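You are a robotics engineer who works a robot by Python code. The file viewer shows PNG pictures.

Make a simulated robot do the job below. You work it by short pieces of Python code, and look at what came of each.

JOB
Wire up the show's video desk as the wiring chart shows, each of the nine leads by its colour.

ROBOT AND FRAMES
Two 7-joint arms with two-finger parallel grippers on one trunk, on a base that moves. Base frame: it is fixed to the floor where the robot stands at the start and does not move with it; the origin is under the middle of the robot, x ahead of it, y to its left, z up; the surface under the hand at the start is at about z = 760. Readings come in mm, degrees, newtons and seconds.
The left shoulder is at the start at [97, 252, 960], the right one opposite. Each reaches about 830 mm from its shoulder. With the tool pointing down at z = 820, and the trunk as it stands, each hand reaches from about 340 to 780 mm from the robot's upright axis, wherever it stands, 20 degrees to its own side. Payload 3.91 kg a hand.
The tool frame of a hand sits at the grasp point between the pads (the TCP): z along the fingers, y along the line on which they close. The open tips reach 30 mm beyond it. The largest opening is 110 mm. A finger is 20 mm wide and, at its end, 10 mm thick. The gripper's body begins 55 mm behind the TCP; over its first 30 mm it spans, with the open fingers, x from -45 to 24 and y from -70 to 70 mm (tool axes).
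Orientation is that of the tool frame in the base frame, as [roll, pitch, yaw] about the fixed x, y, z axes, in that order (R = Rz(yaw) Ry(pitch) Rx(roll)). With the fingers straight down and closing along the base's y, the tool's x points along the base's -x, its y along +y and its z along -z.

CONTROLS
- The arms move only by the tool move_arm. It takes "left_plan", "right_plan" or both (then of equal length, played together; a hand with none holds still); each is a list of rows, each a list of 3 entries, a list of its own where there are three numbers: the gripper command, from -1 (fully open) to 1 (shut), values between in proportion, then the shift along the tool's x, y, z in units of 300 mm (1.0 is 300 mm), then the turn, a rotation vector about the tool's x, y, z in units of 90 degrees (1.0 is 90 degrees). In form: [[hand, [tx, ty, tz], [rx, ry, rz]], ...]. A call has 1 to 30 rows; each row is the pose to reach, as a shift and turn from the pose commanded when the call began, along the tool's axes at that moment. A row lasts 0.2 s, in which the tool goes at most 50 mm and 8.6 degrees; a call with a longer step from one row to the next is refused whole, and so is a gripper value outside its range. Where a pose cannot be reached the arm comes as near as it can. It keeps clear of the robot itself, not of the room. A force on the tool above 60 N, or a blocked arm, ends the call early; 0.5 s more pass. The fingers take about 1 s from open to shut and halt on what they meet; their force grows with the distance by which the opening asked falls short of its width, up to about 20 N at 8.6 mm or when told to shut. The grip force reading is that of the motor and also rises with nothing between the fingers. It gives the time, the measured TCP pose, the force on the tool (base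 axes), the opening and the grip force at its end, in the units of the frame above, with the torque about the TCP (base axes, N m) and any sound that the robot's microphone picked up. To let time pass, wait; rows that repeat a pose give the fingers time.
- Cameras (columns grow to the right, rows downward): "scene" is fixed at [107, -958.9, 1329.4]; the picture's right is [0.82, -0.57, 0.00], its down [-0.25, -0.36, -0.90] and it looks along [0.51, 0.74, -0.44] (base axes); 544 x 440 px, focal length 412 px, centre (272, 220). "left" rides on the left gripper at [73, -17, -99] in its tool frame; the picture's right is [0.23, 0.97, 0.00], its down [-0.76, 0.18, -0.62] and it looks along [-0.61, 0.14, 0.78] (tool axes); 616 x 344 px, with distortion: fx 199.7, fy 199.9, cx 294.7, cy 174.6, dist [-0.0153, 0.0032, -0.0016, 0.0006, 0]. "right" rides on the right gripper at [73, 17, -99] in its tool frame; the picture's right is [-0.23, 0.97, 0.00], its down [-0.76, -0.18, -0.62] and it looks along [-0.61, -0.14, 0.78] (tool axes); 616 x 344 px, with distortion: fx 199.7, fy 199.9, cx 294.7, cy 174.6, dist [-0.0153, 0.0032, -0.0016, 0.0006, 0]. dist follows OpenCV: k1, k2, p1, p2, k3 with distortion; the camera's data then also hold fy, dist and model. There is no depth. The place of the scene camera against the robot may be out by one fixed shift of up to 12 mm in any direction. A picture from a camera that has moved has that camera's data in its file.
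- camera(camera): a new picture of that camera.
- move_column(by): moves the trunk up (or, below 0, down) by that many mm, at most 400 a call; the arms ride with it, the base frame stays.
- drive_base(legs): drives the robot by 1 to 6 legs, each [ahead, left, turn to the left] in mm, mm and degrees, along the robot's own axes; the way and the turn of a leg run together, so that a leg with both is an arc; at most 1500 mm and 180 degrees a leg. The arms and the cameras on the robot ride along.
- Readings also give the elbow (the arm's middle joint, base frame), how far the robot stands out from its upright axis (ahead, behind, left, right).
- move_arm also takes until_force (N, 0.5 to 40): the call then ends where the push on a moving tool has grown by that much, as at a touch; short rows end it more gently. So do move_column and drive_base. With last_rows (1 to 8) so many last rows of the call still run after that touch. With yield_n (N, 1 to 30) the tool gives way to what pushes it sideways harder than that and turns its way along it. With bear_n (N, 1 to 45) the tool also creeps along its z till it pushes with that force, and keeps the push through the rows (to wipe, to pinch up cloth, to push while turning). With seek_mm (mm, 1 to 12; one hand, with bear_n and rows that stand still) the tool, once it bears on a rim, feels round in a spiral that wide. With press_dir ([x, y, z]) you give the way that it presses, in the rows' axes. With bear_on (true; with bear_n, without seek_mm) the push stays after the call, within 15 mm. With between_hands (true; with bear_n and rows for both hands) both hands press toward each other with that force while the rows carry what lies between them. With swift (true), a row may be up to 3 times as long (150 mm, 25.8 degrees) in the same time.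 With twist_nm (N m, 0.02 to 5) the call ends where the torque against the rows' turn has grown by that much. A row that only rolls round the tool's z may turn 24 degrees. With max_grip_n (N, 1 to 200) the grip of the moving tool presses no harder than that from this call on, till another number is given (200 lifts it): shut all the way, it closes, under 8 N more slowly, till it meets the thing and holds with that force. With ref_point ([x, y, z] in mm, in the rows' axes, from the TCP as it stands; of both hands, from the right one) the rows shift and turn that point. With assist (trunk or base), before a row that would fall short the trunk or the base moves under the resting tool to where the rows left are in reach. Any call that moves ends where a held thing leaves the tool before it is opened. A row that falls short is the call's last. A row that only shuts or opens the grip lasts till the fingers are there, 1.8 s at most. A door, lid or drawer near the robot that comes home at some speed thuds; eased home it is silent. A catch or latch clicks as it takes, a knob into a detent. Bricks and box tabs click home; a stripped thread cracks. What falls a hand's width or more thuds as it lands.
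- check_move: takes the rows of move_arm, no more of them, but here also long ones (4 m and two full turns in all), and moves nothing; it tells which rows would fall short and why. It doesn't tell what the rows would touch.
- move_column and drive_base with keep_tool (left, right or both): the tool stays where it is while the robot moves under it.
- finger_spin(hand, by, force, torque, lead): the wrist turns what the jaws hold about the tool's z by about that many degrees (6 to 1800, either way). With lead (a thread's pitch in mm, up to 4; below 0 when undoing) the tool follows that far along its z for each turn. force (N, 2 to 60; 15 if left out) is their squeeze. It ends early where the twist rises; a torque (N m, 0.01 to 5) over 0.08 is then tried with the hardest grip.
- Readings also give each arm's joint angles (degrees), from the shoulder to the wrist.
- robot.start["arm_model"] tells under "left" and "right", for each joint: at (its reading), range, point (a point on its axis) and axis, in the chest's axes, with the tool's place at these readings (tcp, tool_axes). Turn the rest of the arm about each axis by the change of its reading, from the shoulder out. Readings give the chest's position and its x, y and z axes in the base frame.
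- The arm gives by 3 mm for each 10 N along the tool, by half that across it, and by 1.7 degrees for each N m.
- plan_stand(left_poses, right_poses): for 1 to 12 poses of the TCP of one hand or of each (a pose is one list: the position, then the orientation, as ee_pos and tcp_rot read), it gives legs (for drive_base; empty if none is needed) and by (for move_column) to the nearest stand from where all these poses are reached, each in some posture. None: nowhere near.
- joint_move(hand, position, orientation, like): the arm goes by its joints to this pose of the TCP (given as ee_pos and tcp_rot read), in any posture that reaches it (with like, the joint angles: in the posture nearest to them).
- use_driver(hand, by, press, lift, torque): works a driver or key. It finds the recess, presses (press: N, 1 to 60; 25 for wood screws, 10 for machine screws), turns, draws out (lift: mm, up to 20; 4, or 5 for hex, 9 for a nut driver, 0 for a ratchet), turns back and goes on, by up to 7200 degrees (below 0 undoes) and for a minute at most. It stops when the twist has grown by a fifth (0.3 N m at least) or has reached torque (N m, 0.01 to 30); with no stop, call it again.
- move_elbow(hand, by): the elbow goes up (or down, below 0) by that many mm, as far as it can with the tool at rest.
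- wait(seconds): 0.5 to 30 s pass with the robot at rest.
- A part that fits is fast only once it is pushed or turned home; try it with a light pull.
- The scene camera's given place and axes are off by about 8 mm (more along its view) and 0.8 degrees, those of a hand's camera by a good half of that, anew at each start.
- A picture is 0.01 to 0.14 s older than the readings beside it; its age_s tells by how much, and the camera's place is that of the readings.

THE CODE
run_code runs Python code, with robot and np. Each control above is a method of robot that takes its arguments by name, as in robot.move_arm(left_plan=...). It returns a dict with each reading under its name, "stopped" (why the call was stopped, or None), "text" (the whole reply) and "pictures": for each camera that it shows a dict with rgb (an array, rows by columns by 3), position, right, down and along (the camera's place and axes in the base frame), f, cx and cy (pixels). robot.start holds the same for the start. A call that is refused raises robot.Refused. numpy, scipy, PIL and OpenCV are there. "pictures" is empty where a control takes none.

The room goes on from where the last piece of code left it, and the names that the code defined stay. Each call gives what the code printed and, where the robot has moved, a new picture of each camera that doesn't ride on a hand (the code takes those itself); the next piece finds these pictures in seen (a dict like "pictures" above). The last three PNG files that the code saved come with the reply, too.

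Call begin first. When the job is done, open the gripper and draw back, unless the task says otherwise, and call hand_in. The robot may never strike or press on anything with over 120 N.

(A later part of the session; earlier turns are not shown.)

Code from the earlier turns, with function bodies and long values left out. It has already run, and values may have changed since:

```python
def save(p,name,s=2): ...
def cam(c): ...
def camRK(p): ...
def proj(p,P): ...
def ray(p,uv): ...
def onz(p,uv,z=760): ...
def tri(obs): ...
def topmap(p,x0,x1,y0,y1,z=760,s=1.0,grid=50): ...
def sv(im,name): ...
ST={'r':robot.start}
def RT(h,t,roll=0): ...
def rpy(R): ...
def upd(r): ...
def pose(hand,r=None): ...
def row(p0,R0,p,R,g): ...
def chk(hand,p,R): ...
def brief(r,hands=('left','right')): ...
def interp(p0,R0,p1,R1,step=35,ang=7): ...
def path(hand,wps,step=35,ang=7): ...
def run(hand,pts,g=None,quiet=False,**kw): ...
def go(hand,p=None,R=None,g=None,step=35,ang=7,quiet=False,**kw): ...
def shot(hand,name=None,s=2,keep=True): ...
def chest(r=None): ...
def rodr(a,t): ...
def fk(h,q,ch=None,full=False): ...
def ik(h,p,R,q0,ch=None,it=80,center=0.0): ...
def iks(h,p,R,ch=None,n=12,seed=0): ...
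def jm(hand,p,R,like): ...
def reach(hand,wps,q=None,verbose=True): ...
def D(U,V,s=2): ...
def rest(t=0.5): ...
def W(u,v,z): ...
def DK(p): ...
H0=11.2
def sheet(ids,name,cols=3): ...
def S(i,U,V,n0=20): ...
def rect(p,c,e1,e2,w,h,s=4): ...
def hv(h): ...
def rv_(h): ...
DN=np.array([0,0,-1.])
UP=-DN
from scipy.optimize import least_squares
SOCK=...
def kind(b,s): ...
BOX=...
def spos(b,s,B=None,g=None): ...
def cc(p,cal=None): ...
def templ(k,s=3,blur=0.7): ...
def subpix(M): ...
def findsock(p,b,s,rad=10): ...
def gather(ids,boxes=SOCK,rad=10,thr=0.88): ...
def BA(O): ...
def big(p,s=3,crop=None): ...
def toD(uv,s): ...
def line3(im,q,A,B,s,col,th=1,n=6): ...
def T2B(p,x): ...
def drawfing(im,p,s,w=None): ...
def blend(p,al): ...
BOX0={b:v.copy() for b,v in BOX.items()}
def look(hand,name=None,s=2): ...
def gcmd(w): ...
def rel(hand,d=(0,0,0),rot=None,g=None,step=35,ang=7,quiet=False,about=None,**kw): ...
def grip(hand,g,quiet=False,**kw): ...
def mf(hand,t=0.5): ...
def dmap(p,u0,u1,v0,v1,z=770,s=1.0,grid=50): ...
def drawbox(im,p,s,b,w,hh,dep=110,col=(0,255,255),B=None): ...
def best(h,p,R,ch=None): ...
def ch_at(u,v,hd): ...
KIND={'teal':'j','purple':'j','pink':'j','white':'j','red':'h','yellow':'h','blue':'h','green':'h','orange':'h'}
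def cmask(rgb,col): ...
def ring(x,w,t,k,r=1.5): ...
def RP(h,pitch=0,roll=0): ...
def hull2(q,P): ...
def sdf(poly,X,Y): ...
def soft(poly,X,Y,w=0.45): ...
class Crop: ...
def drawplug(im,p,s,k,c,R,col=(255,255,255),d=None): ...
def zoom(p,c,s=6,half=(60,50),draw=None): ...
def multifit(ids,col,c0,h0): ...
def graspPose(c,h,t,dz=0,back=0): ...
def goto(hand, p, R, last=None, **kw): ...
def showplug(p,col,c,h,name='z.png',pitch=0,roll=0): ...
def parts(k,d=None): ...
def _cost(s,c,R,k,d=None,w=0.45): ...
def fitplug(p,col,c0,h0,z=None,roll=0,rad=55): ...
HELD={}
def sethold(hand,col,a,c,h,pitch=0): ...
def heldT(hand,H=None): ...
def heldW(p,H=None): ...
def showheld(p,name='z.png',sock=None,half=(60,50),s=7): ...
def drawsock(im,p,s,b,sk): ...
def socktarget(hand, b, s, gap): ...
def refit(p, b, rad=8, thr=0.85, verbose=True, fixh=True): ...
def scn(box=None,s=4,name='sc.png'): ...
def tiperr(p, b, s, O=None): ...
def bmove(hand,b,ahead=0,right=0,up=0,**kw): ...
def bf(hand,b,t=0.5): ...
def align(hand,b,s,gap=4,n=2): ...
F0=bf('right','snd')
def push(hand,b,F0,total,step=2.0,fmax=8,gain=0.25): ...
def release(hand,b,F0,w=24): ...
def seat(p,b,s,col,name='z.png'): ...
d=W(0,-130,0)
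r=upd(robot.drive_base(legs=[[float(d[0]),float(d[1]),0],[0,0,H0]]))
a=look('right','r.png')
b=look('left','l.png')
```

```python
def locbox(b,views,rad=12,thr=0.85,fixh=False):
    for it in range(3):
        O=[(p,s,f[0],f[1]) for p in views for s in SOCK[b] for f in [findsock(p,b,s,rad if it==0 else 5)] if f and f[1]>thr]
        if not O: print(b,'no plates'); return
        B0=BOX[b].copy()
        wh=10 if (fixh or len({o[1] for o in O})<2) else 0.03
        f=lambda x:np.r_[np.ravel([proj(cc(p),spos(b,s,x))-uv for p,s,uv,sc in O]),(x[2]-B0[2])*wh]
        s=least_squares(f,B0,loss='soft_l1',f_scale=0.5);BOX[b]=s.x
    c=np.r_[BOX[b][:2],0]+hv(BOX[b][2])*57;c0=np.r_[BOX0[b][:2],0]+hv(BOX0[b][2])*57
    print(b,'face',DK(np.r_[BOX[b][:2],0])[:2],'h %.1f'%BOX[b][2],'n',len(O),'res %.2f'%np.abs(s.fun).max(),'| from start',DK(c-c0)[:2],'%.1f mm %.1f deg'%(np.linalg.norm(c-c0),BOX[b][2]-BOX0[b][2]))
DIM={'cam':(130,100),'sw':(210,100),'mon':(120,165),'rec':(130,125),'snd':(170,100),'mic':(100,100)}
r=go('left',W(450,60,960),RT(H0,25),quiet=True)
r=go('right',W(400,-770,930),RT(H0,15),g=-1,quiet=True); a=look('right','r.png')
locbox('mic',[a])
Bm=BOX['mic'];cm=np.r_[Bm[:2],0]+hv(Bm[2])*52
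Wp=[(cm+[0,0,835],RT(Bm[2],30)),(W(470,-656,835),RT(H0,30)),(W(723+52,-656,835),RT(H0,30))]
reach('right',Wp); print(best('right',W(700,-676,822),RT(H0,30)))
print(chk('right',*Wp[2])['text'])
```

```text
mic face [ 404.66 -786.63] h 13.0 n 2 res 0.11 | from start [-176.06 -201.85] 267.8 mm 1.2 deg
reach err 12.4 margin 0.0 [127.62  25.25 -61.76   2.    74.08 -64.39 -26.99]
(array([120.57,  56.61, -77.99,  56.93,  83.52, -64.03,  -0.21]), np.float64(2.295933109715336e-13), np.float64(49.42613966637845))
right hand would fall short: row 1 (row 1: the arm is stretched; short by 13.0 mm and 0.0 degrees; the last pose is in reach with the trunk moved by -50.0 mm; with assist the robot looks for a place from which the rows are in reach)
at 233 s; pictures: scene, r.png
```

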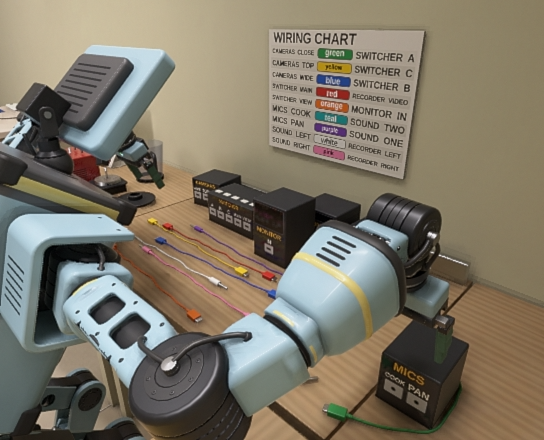

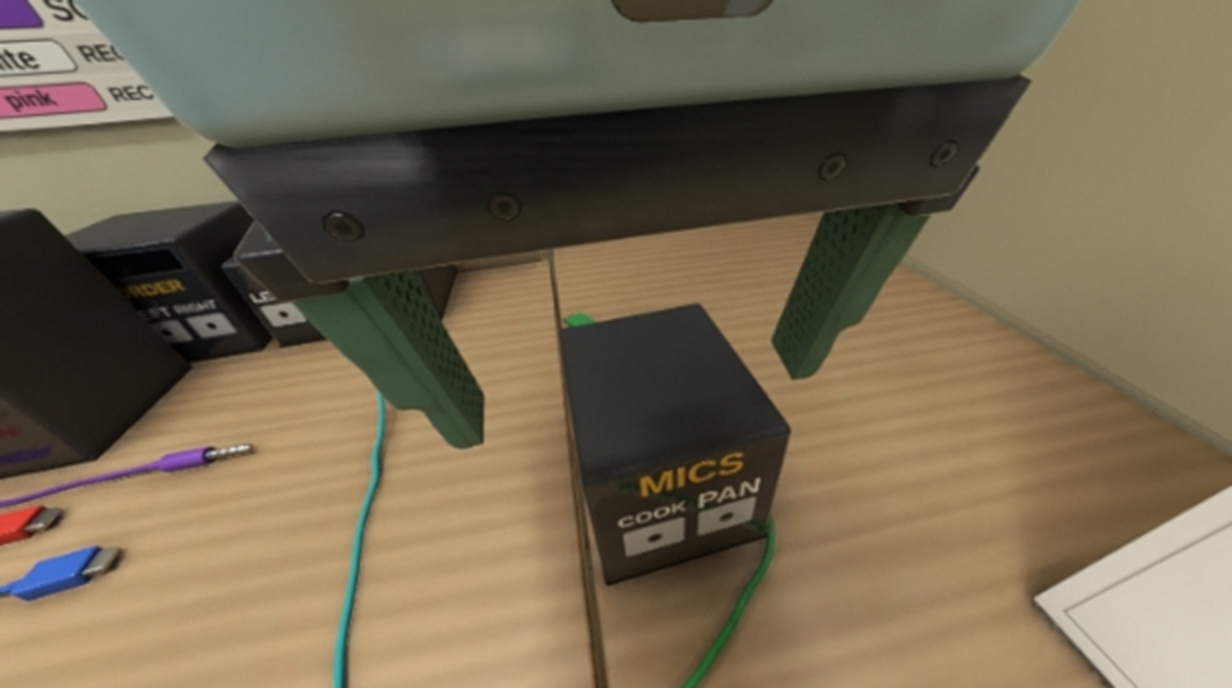

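```python
cm=np.r_[Bm[:2],0]+hv(Bm[2])*25
Rm=RT(Bm[2],30)
r=goto('right',cm+[0,0,900]-hv(Bm[2])*10,Rm,a,quiet=True)
r=go('right',cm+[0,0,830],Rm,until_force=6,step=10)
if not r['stopped']:
    r=grip('right',1.0)
    r=rel('right',[0,0,1.0],quiet=True);print(mf('right'))
    p0=pose('right')[0]
    r=go('right',W(DK(p0)[0]+20,-672,p0[2]),RT(H0,30),until_force=11,step=5)
    print(mf('right'))
a=look('right','r.png')
```

```text
t=237.2 stopped=None
 right p=[574.9, -685.9, 829.2] rpy=[-179.8, 29.9, -167.1] F=[0.0, 0.5, -0.5] T=[-0.01, -0.01, 0.02] w=110.1 gf=0.1 q=[104.7, 105.8, -72.9, 96.5, 101.4, -55.9, -12.4]
 extra: {"right joints allow a turn about the tool's z of": [180.0, -160.0]}
t=238.3 stopped=None
 right p=[572.9, -686.9, 828.9] rpy=[-179.8, 30.0, -166.6] F=[-2.9, -2.4, 1.1] T=[0.01, -0.29, 0.2] w=100.4 gf=19.3 q=[104.7, 105.8, -73.0, 96.2, 101.7, -55.9, -13.1]
 extra: {'left_mean force': [-0.08, -0.06, -0.04], 'right_mean force': [-0.36, -1.98, 0.13], "right joints allow a turn about the tool's z of": [180.0, -160.0]}
[-2.56 -1.55  0.19]
t=244.3 stopped=None
 right p=[571.6, -574.5, 828.6] rpy=[-179.9, 29.7, -169.3] F=[-5.4, -6.2, -0.8] T=[-0.02, -0.36, -0.38] w=100.3 gf=20.0 q=[101.7, 103.8, -67.3, 115.9, 86.3, -57.2, 16.3]
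 extra: {"right joints allow a turn about the tool's z of": [150.0, -180.0]}
[-1.95 -4.44  0.27]
at 245 s; pictures: scene, r.png
```

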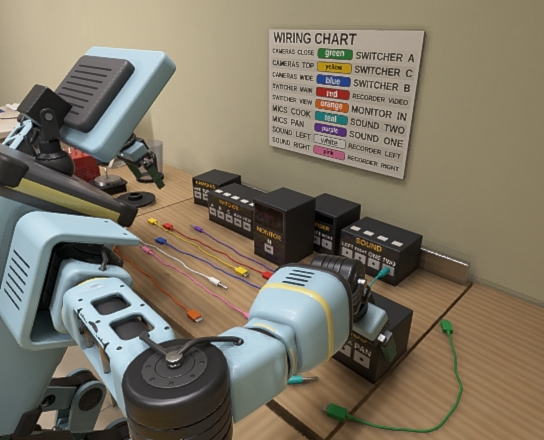

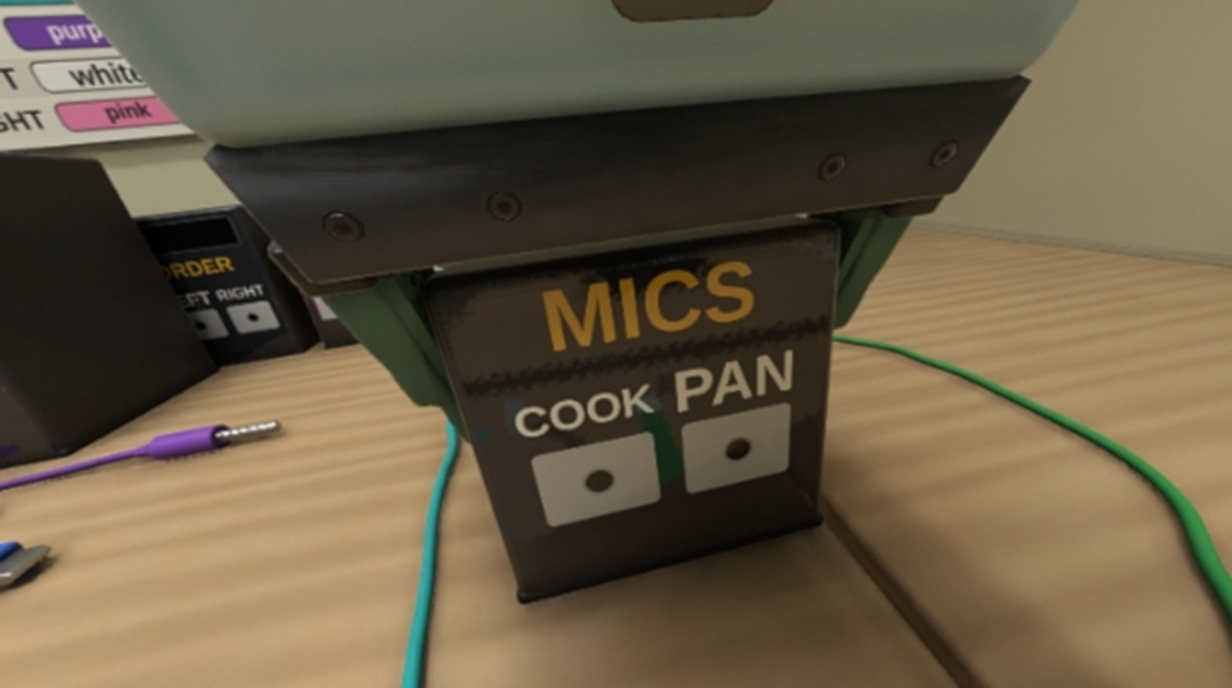

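```python
p0=a['tp'];BOX['mic']=np.r_[(p0-hv(H0)*25)[:2],H0];locbox('mic',[a])
u0=DK(np.r_[BOX['mic'][:2],0]);tp=DK(pose('right')[0])
tgt=tp+np.array([705-u0[0],-668-u0[1],0]);print(tp,tgt)
r=go('right',W(*tgt),None,until_force=11,step=6)
print(mf('right'))
r=rel('right',hv(H0)*26,step=2,until_force=6)
print(mf('right'))
a=look('right','r.png');BOX['mic']=np.r_[(a['tp']-hv(H0)*25)[:2],H0];locbox('mic',[a]);locbox('snd',[a])
```

```text
mic face [ 423.55 -672.69] h 10.7 n 2 res 0.22 | from start [-157.15  -90.15] 181.2 mm -1.0 deg
[ 448.57 -673.25  828.  ] [ 730.03 -668.56  828.  ]
t=247.8 stopped=stopped in row 8 (right hand): the force on the tool changed by as much as was asked; the commanded pose now lies on the row's line, as far along as the tool got
 right p=[611.7, -562.6, 829.4] rpy=[180.0, 30.0, -168.5] F=[3.6, 0.4, 0.9] T=[-0.1, 0.41, 0.06] w=99.9 gf=20.0 q=[101.0, 96.1, -64.3, 109.7, 84.5, -60.3, 16.3]
 extra: {"right joints allow a turn about the tool's z of": [150.0, -180.0], 'stopped in row 8 (right hand)': "the force on the tool changed by as much as was asked; the commanded pose now lies on the row's line, as far along as the tool got"}
[ 1.81  0.35 -0.18]
t=249.5 stopped=stopped in row 3 (right hand): the force on the tool changed by as much as was asked; the commanded pose now lies on the row's line, as far along as the tool got
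 right p=[611.7, -563.0, 828.9] rpy=[180.0, 30.0, -168.6] F=[-3.3, -0.4, 0.1] T=[-0.13, -0.27, -0.02] w=100.0 gf=19.7 q=[100.8, 96.2, -64.1, 109.6, 84.6, -60.3, 16.2]
 extra: {"right joints allow a turn about the tool's z of": [150.0, -180.0], 'stopped in row 3 (right hand)': "the force on the tool changed by as much as was asked; the commanded pose now lies on the row's line, as far along as the tool got"}
[-0.7   0.27 -1.11]
mic face [ 466.05 -670.57] h 11.2 n 2 res 0.31 | from start [-114.64  -87.61] 144.3 mm -0.6 deg
snd face [ 722.95 -509.93] h 10.9 n 1 res 0.00 | from start [ 0.12 -0.28] 0.3 mm 0.0 deg
at 251 s; pictures: scene, r.png
```

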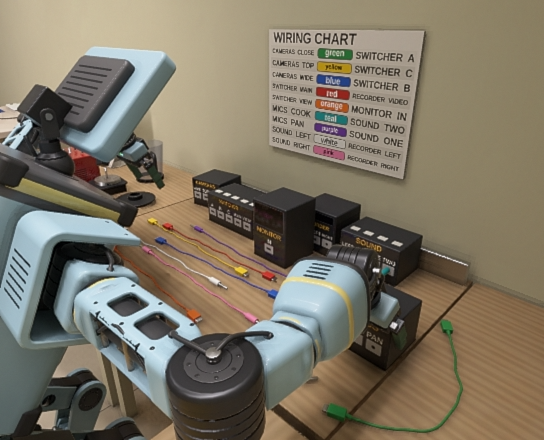

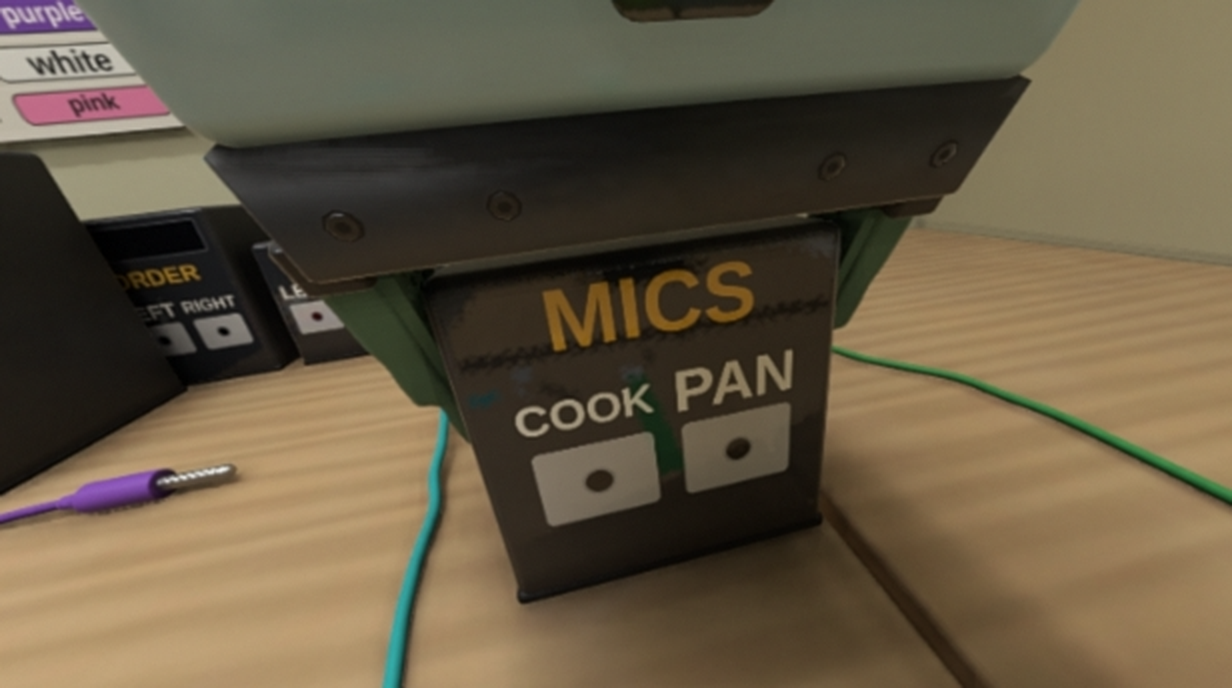

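```python
r=rel('right',[0,0,1.5],quiet=True);print(mf('right'))
for k in range(5):
    r=rel('right',hv(H0)*47,step=6,quiet=True,until_force=16);print(r['right_ft_force'],mf('right'),DK(pose('right')[0]))
    if r['stopped']: break
a=look('right','r.png');BOX['mic']=np.r_[(a['tp']-hv(H0)*25)[:2],H0];locbox('mic',[a]);print(DK(a['tp']))
```

```text
[-2.16  0.11 -3.32]
[-3.9, 0.1, -5.2] [-3.48 -0.26 -4.82] [ 537.28 -671.65  829.6 ]
[-1.0, -1.4, -7.9] [-0.92 -0.23 -7.57] [ 583.48 -671.01  830.5 ]
[-0.9, -0.5, -6.9] [-0.98 -0.43 -7.23] [ 632.39 -671.62  828.6 ]
[-3.1, 0.4, -6.9] [-1.65 -0.12 -6.43] [ 677.73 -671.73  829.7 ]
[0.2, 0.0, -6.9] [-0.86 -0.48 -7.42] [ 725.25 -671.66  829.1 ]
mic face [ 700.52 -671.33] h 10.9 n 2 res 0.55 | from start [119.83 -88.6 ] 149.0 mm -0.8 deg
[ 725.06 -671.78  829.33]
at 266 s; pictures: scene, r.png
```

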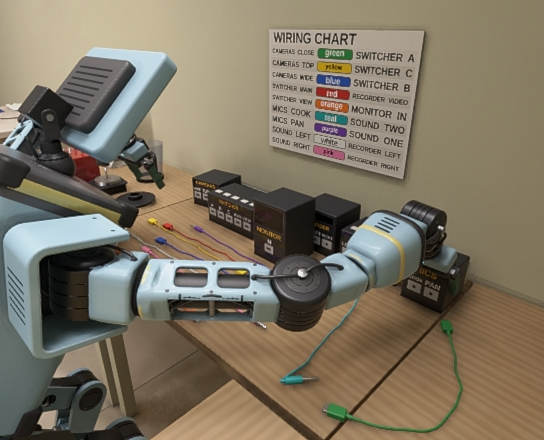

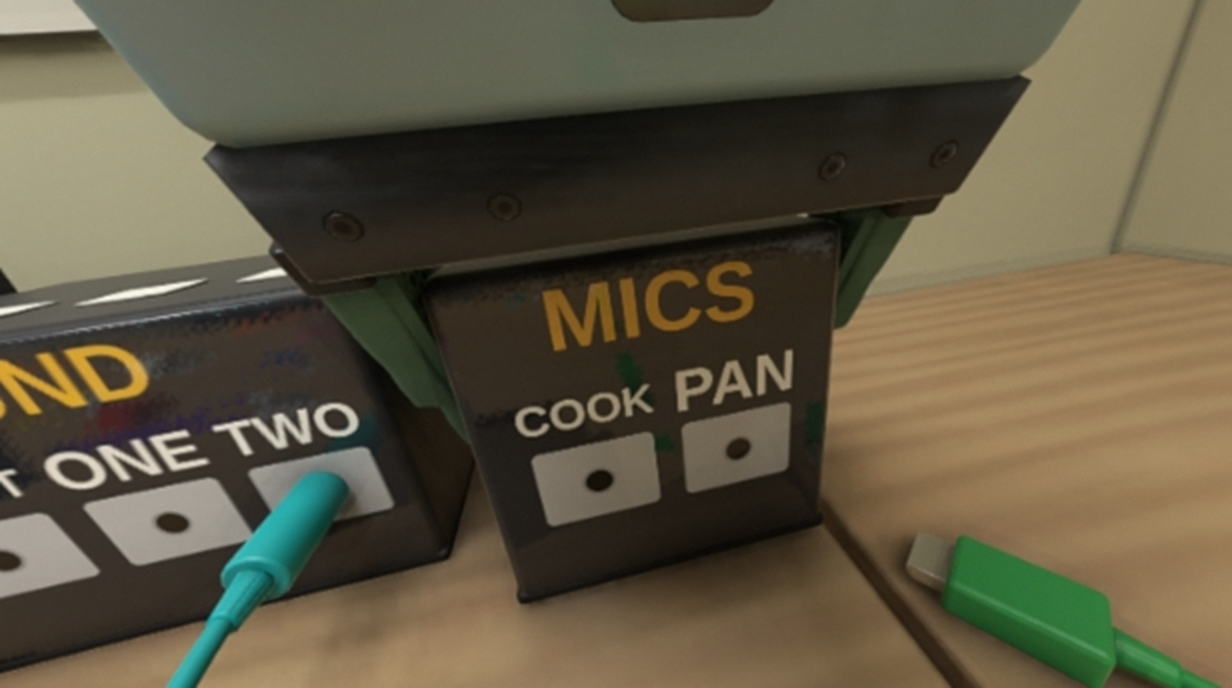

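```python
r=rel('right',[0,0,-2],quiet=True)
r=grip('right',-1.0,quiet=True)
r=rel('right',-hv(H0)*60,step=10,quiet=True)
r=grip('right',1.0,quiet=True)
r=go('right',W(665,-671,801),RT(H0,30),step=10,quiet=True)
r=rel('right',hv(H0)*30,step=3,until_force=16);print(mf('right'))
r=rel('right',hv(H0)*14,step=1.5,until_force=12);print(mf('right'),DK(pose('right')[0]))
r=rel('right',-hv(H0)*40+UP*40,step=15,g=gcmd(90),quiet=True)
a=look('right','r.png');BOX['mic']=np.r_[W(722,-671,0)[:2],H0];locbox('mic',[a]);locbox('snd',[a])
```

```text
t=274.0 stopped=None
 right p=[808.3, -524.4, 802.6] rpy=[179.6, 29.6, -169.1] F=[-8.9, -1.2, 0.1] T=[-0.03, 0.15, -0.02] w=0.0 gf=14.8 q=[108.4, 56.2, -58.5, 60.8, 73.2, -69.1, 0.7]
 extra: {"right joints allow a turn about the tool's z of": [170.0, -170.0]}
[-8.99 -1.27 -0.05]
t=277.2 stopped=stopped in row 10 (right hand): the force on the tool changed by as much as was asked; the commanded pose now lies on the row's line, as far along as the tool got
 right p=[818.9, -521.3, 800.3] rpy=[179.7, 29.5, -169.0] F=[-4.3, 0.1, 1.4] T=[0.02, 0.07, 0.04] w=0.0 gf=15.6 q=[109.2, 53.9, -58.3, 57.2, 72.5, -69.1, -0.8]
 extra: {"right joints allow a turn about the tool's z of": [180.0, -170.0], 'stopped in row 10 (right hand)': "the force on the tool changed by as much as was asked; the commanded pose now lies on the row's line, as far along as the tool got"}
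[-3.4  -0.66 -0.01] [ 700.95 -667.77  800.3 ]
mic face [ 725.19 -671.42] h 11.2 n 2 res 0.05 | from start [144.5 -88.4] 169.4 mm -0.5 deg
snd face [ 723.62 -509.62] h 11.5 n 3 res 0.01 | from start [0.79 0.6 ] 1.0 mm 0.6 deg
at 280 s; pictures: scene, r.png
```

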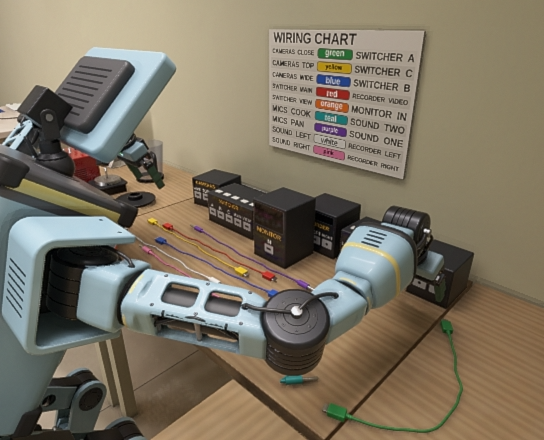

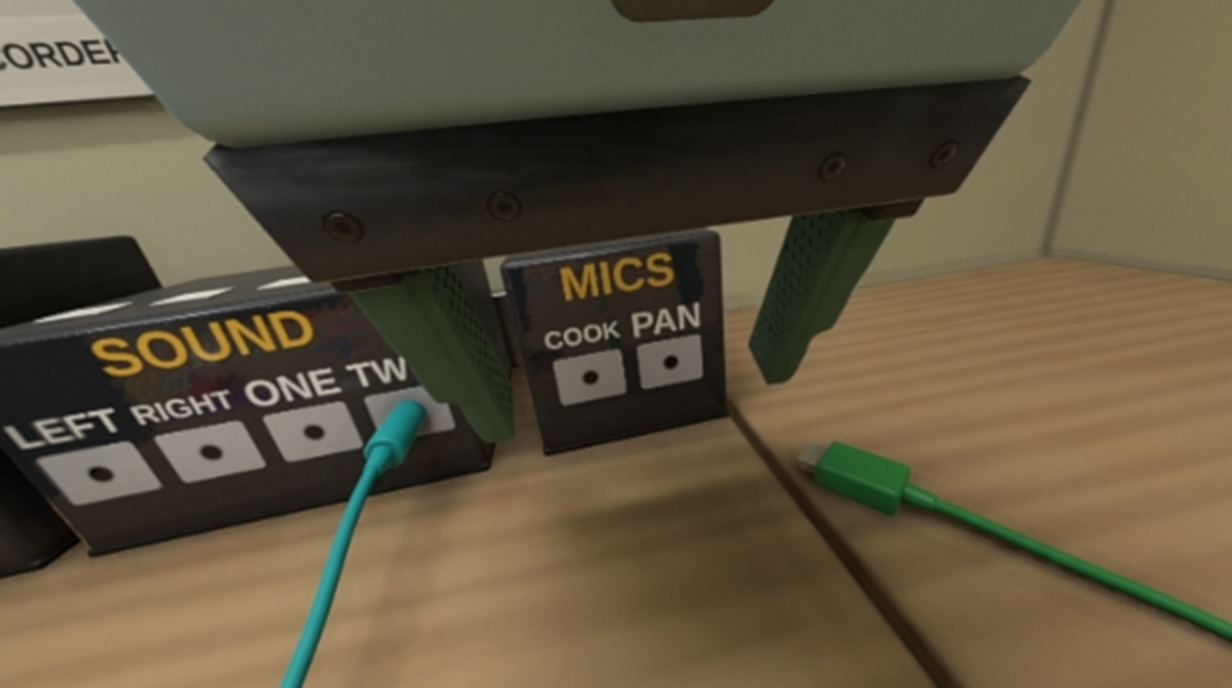

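```python
Wp=[(W(520,-640,900),RT(H0-10,25)),(W(350,-610,880),RT(H0-40,15))]
reach('right',Wp)
r=run('right',path('right',Wp),g=gcmd(40))
a=look('right','r.png');sv(dmap(a,250,480,-780,-480,z=769,s=3),'m1.png')
```

```text
reach err 0.0 margin 9.8 [105.16 105.7  -54.26 134.15  90.32 -91.49  70.17]
t=282.1 stopped=None
 right p=[461.7, -528.9, 880.7] rpy=[180.0, 15.1, 151.6] F=[0.5, 0.6, 0.8] T=[0.01, -0.01, 0.01] w=40.0 gf=0.1 q=[110.2, 104.7, -59.0, 134.3, 89.2, -92.8, 70.1]
 extra: {"right joints allow a turn about the tool's z of": [100.0, -240.0]}
at 283 s; pictures: scene, r.png, m1.png
```

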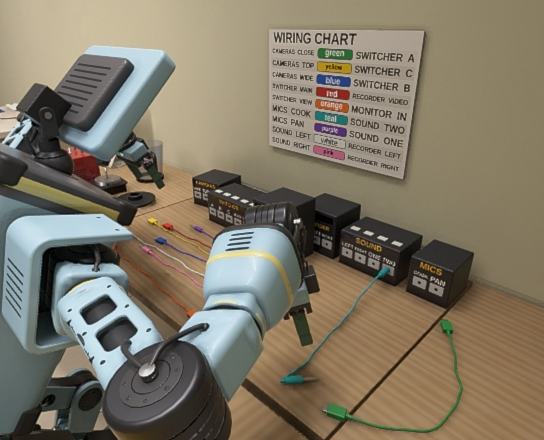

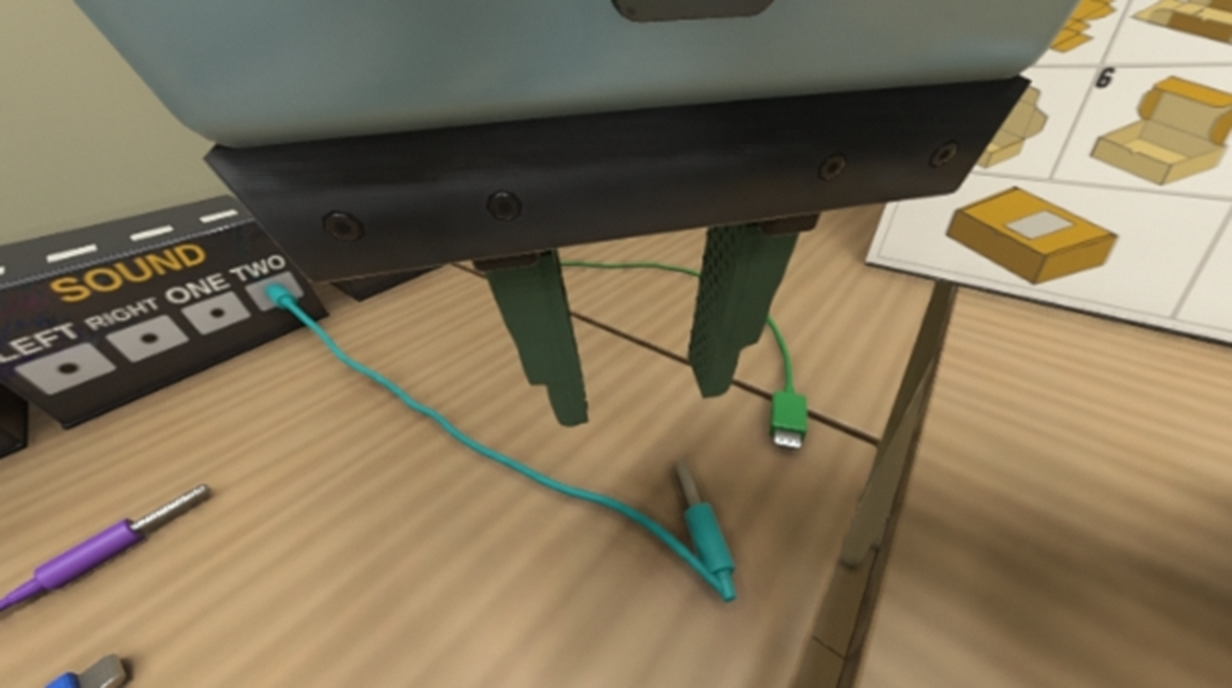

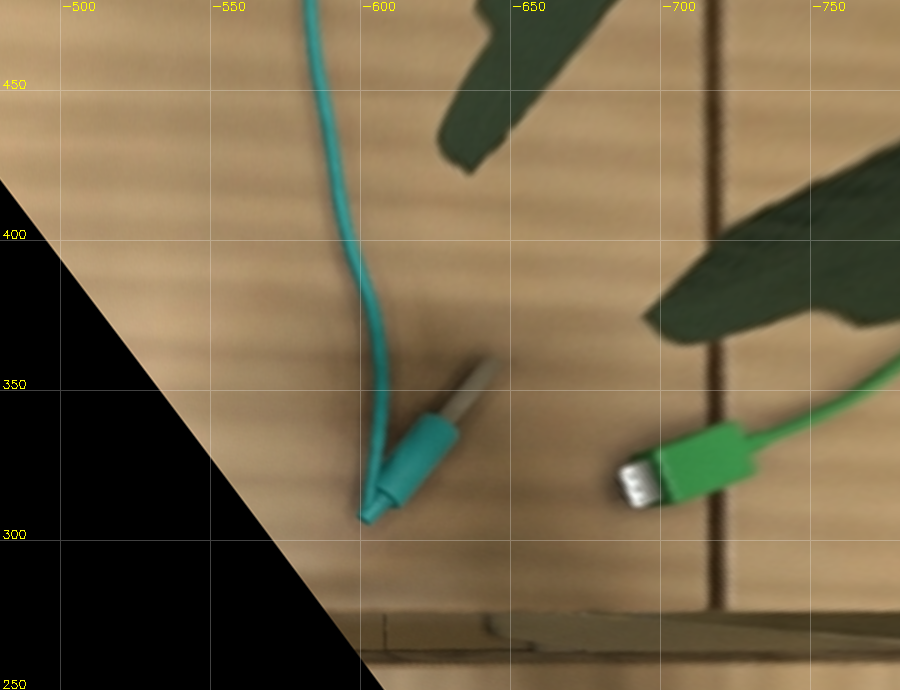

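```python
c,h,sc=fitplug(a,'teal',W(326,-619,0),H0-38);print(DK(c),h,sc)
TT=28
p,R=graspPose(c,h,TT,dz=14,back=-27)
print(best('right',p,R))
r=goto('right',p,R,a,g=gcmd(22),quiet=True)
a=look('right');c,h,sc=fitplug(a,'teal',c,h);print(DK(c),h,sc);showplug(a,'teal',c,h)
```

```text
[ 326.05 -616.23  769.  ] -30.182477430436382 0.9858367975246272
(array([116.19, 111.96, -84.4 , 143.6 ,  61.56, -77.32,  77.78]), np.float64(3.481886416542906e-13), np.float64(0.39571910121239284))
[ 325.76 -616.62  769.  ] -29.652457488511253 0.8921987758901551
at 284 s; pictures: scene, z.png
```

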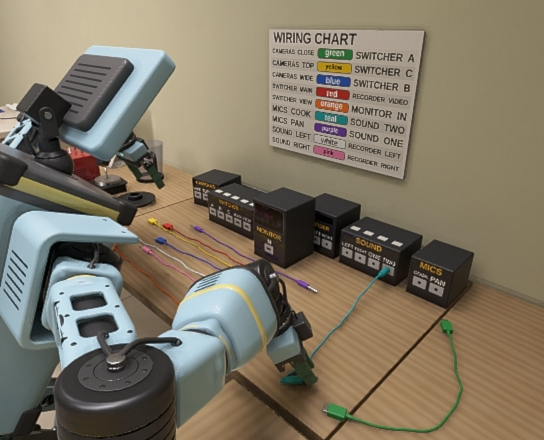

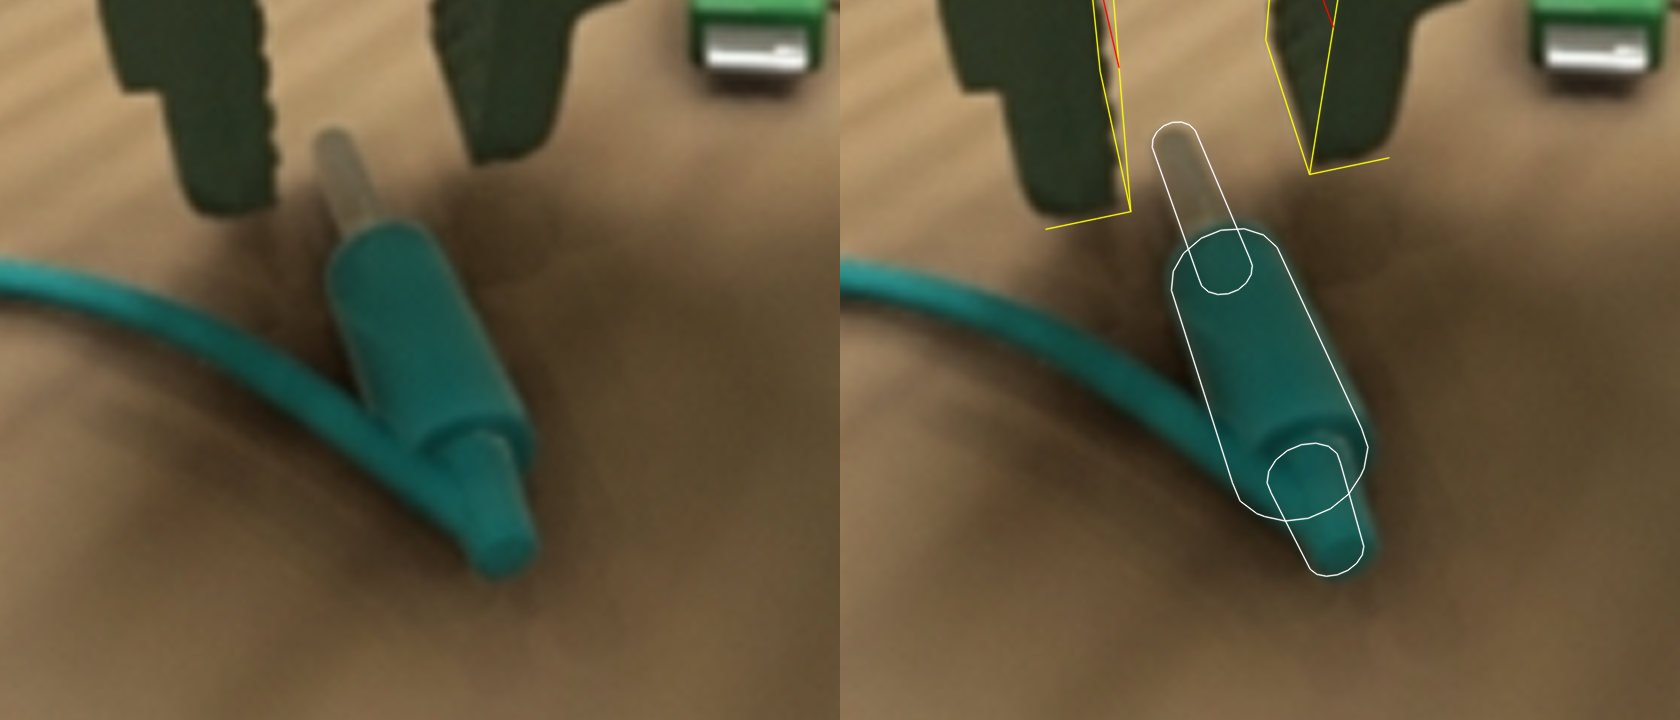

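```python
print(ST['r']['right_elbow'],ST['r']['right_joint angles'])
for t in(16,20,24):
    print(t,best('right',*graspPose(c,h,t)),best('right',W(707,-651,822),RT(H0,t)))
```

```text
[133.6, -690.1, 1030.6] [103.0, 113.6, -74.7, 143.1, 62.7, -71.6, 79.7]
16 (array([115.34, 110.93, -83.31, 140.74,  74.18, -79.48,  73.15]), np.float64(3.426766591783614e-13), np.float64(3.2618475715677278)) (array([125.84,  43.76, -81.65,  38.72,  85.02, -78.5 ,  -5.35]), np.float64(7.509234687447577e-13), np.float64(36.50471736900042))
20 (array([115.22, 112.16, -84.38, 143.5 ,  69.07, -78.07,  75.7 ]), np.float64(4.159186823140682e-13), np.float64(0.5016973232258977)) (array([124.41,  47.79, -80.45,  46.23,  84.11, -74.67,  -1.94]), np.float64(4.5026621905948475e-13), np.float64(40.32823162396285))
24 (array([113.23, 112.63, -83.8 , 144.  ,  65.97, -76.1 ,  76.88]), np.float64(11.727149946655528), np.float64(0.0)) (array([122.96,  51.13, -79.48,  52.28,  83.16, -70.64,   0.78]), np.float64(3.800327433668438e-13), np.float64(44.36441556606022))
at 284 s; pictures: none, as the robot has not moved
```

```python
TT=16
p,R=graspPose(c,h+-1,TT,dz=5,back=-30)
r=goto('right',p,R,a,quiet=True)
r=rel('right',[0,0,-9],step=1.5,until_force=2.5,quiet=True)
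r=rel('right',-hv(h-1)*28+UP*0.5,step=4,quiet=True)
a=look('right');c,h,sc=fitplug(a,'teal',c,h);print(DK(c),h,sc,'in tool',a['tR'].T@(c-a['tp']),a['tp']);showplug(a,'teal',c,h)
```

```text
t=286.7 stopped=stopped in row 6 (right hand): the force on the tool changed by as much as was asked; the commanded pose now lies on the row's line, as far along as the tool got
 right p=[459.8, -555.6, 791.0] rpy=[-179.9, 16.2, 149.7] F=[-0.4, -0.2, 1.2] T=[0.01, 0.0, 0.03] w=21.7 gf=0.0 q=[101.4, 109.3, -72.2, 134.8, 75.8, -74.5, 71.9]
 extra: {"right joints allow a turn about the tool's z of": [100.0, -240.0], 'stopped in row 6 (right hand)': "the force on the tool changed by as much as was asked; the commanded pose now lies on the row's line, as far along as the tool got"}
[ 323.22 -608.79  769.  ] -32.33902763465004 0.8885321551406036 in tool [ 9.78  4.12 22.9 ] [ 435.83 -539.46  793.72]
at 289 s; pictures: scene, z.png
```

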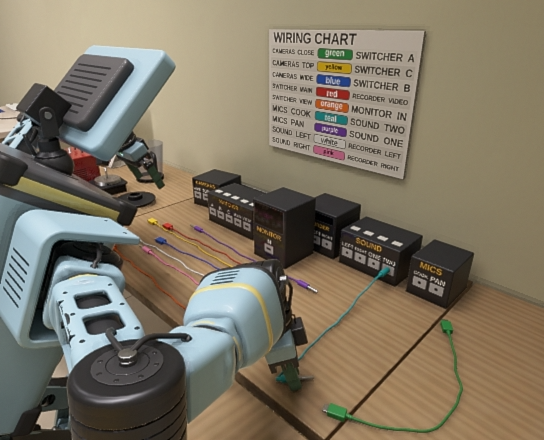

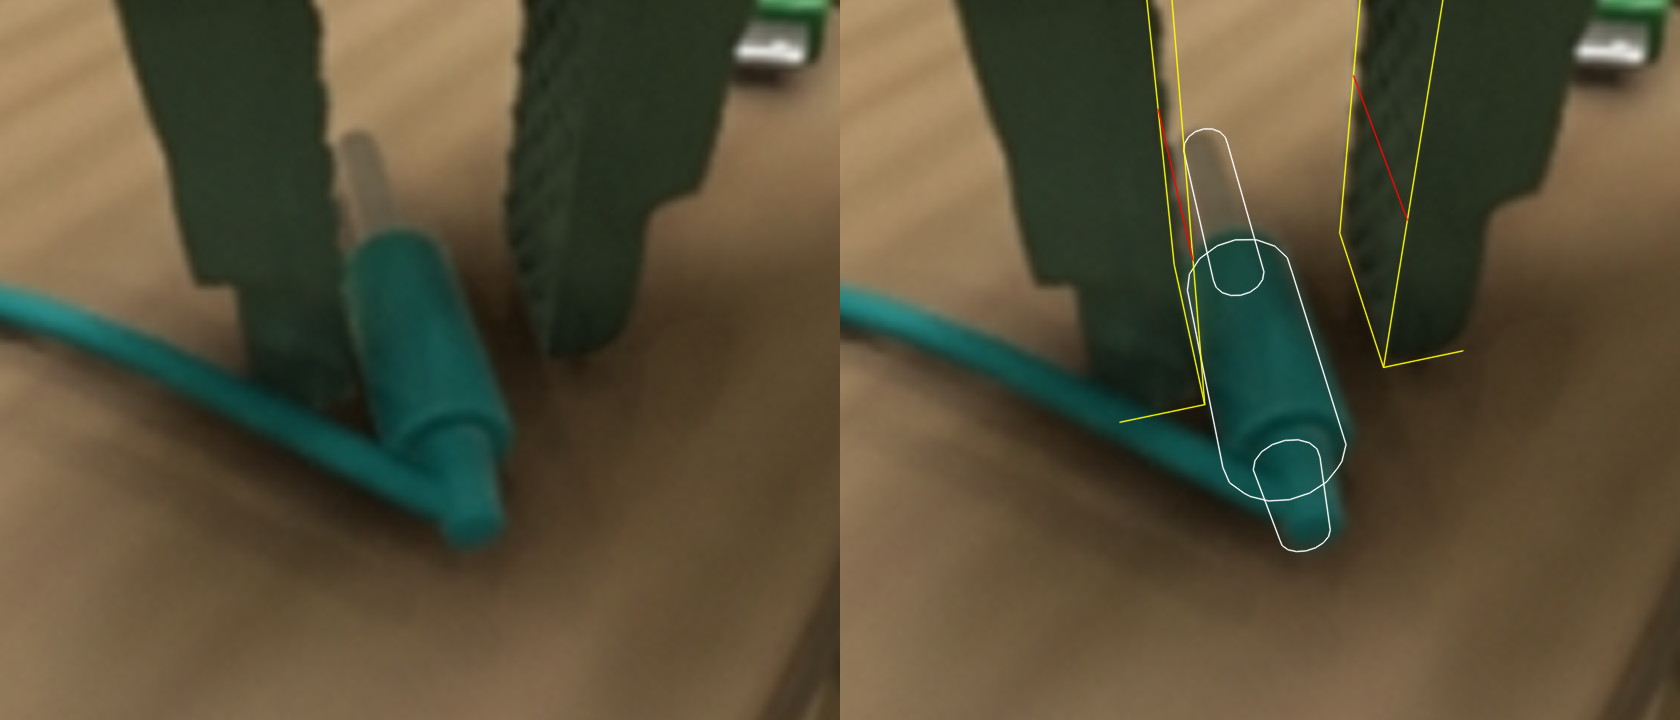

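```python
def sethold(hand,col,a,c,h,pitch=0):
    ct=a['tR'].T@(c-a['tp']); ct[1]=YOFF[hand]
    ax=a['tR'].T@RP(h,pitch)[:,0]; t=np.degrees(np.arctan2(ax[2],-ax[0]))
    HELD[hand]=dict(col=col,c=ct,t=t)
YOFF={'right':0.9,'left':0.0}
sethold('right','teal',a,c+hv(h)*1.5,h)
r=grip('right',1.0)
r=rel('right',hv(H0)*15+UP*30,step=10,quiet=True)
a2=look('right');im1=showheld(a2,None)
Wp=[(W(450,-650,860),RT(H0-10,16)),socktarget('right','mic','C',18)]
reach('right',Wp)
r=run('right',path('right',Wp,step=15,ang=4))
a=look('right','r.png');sv(np.vstack([im1,showheld(a,None,sock=('mic','C'))]),'z.png');print(tiperr(a,'mic','C')[:3])
```

```text
t=289.7 stopped=None
 right p=[436.5, -540.1, 792.9] rpy=[-179.9, 16.2, 149.7] F=[1.2, 0.5, 0.0] T=[-0.01, 0.01, 0.0] w=12.9 gf=19.7 q=[101.0, 112.0, -72.3, 140.6, 75.2, -74.3, 75.4]
 extra: {'left_mean force': [0.13, 0.04, 0.0], 'right_mean force': [0.05, 0.58, 0.18], "right joints allow a turn about the tool's z of": [100.0, -250.0]}
reach err 0.0 margin 10.2 [114.56  53.77 -61.9   59.76  73.62 -85.75   2.59]
t=297.2 stopped=None
 right p=[777.4, -512.9, 824.4] rpy=[-179.8, 16.0, -169.2] F=[0.1, 0.2, 0.1] T=[0.0, 0.0, -0.01] w=12.9 gf=19.8 q=[114.0, 53.8, -61.3, 59.5, 73.0, -86.0, 2.7]
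 extra: {"right joints allow a turn about the tool's z of": [170.0, -170.0]}
(array([19.57, -2.94,  0.19]), array([ 0.18, -0.18,  0.57]), 0)
at 298 s; pictures: scene, r.png, z.png
```

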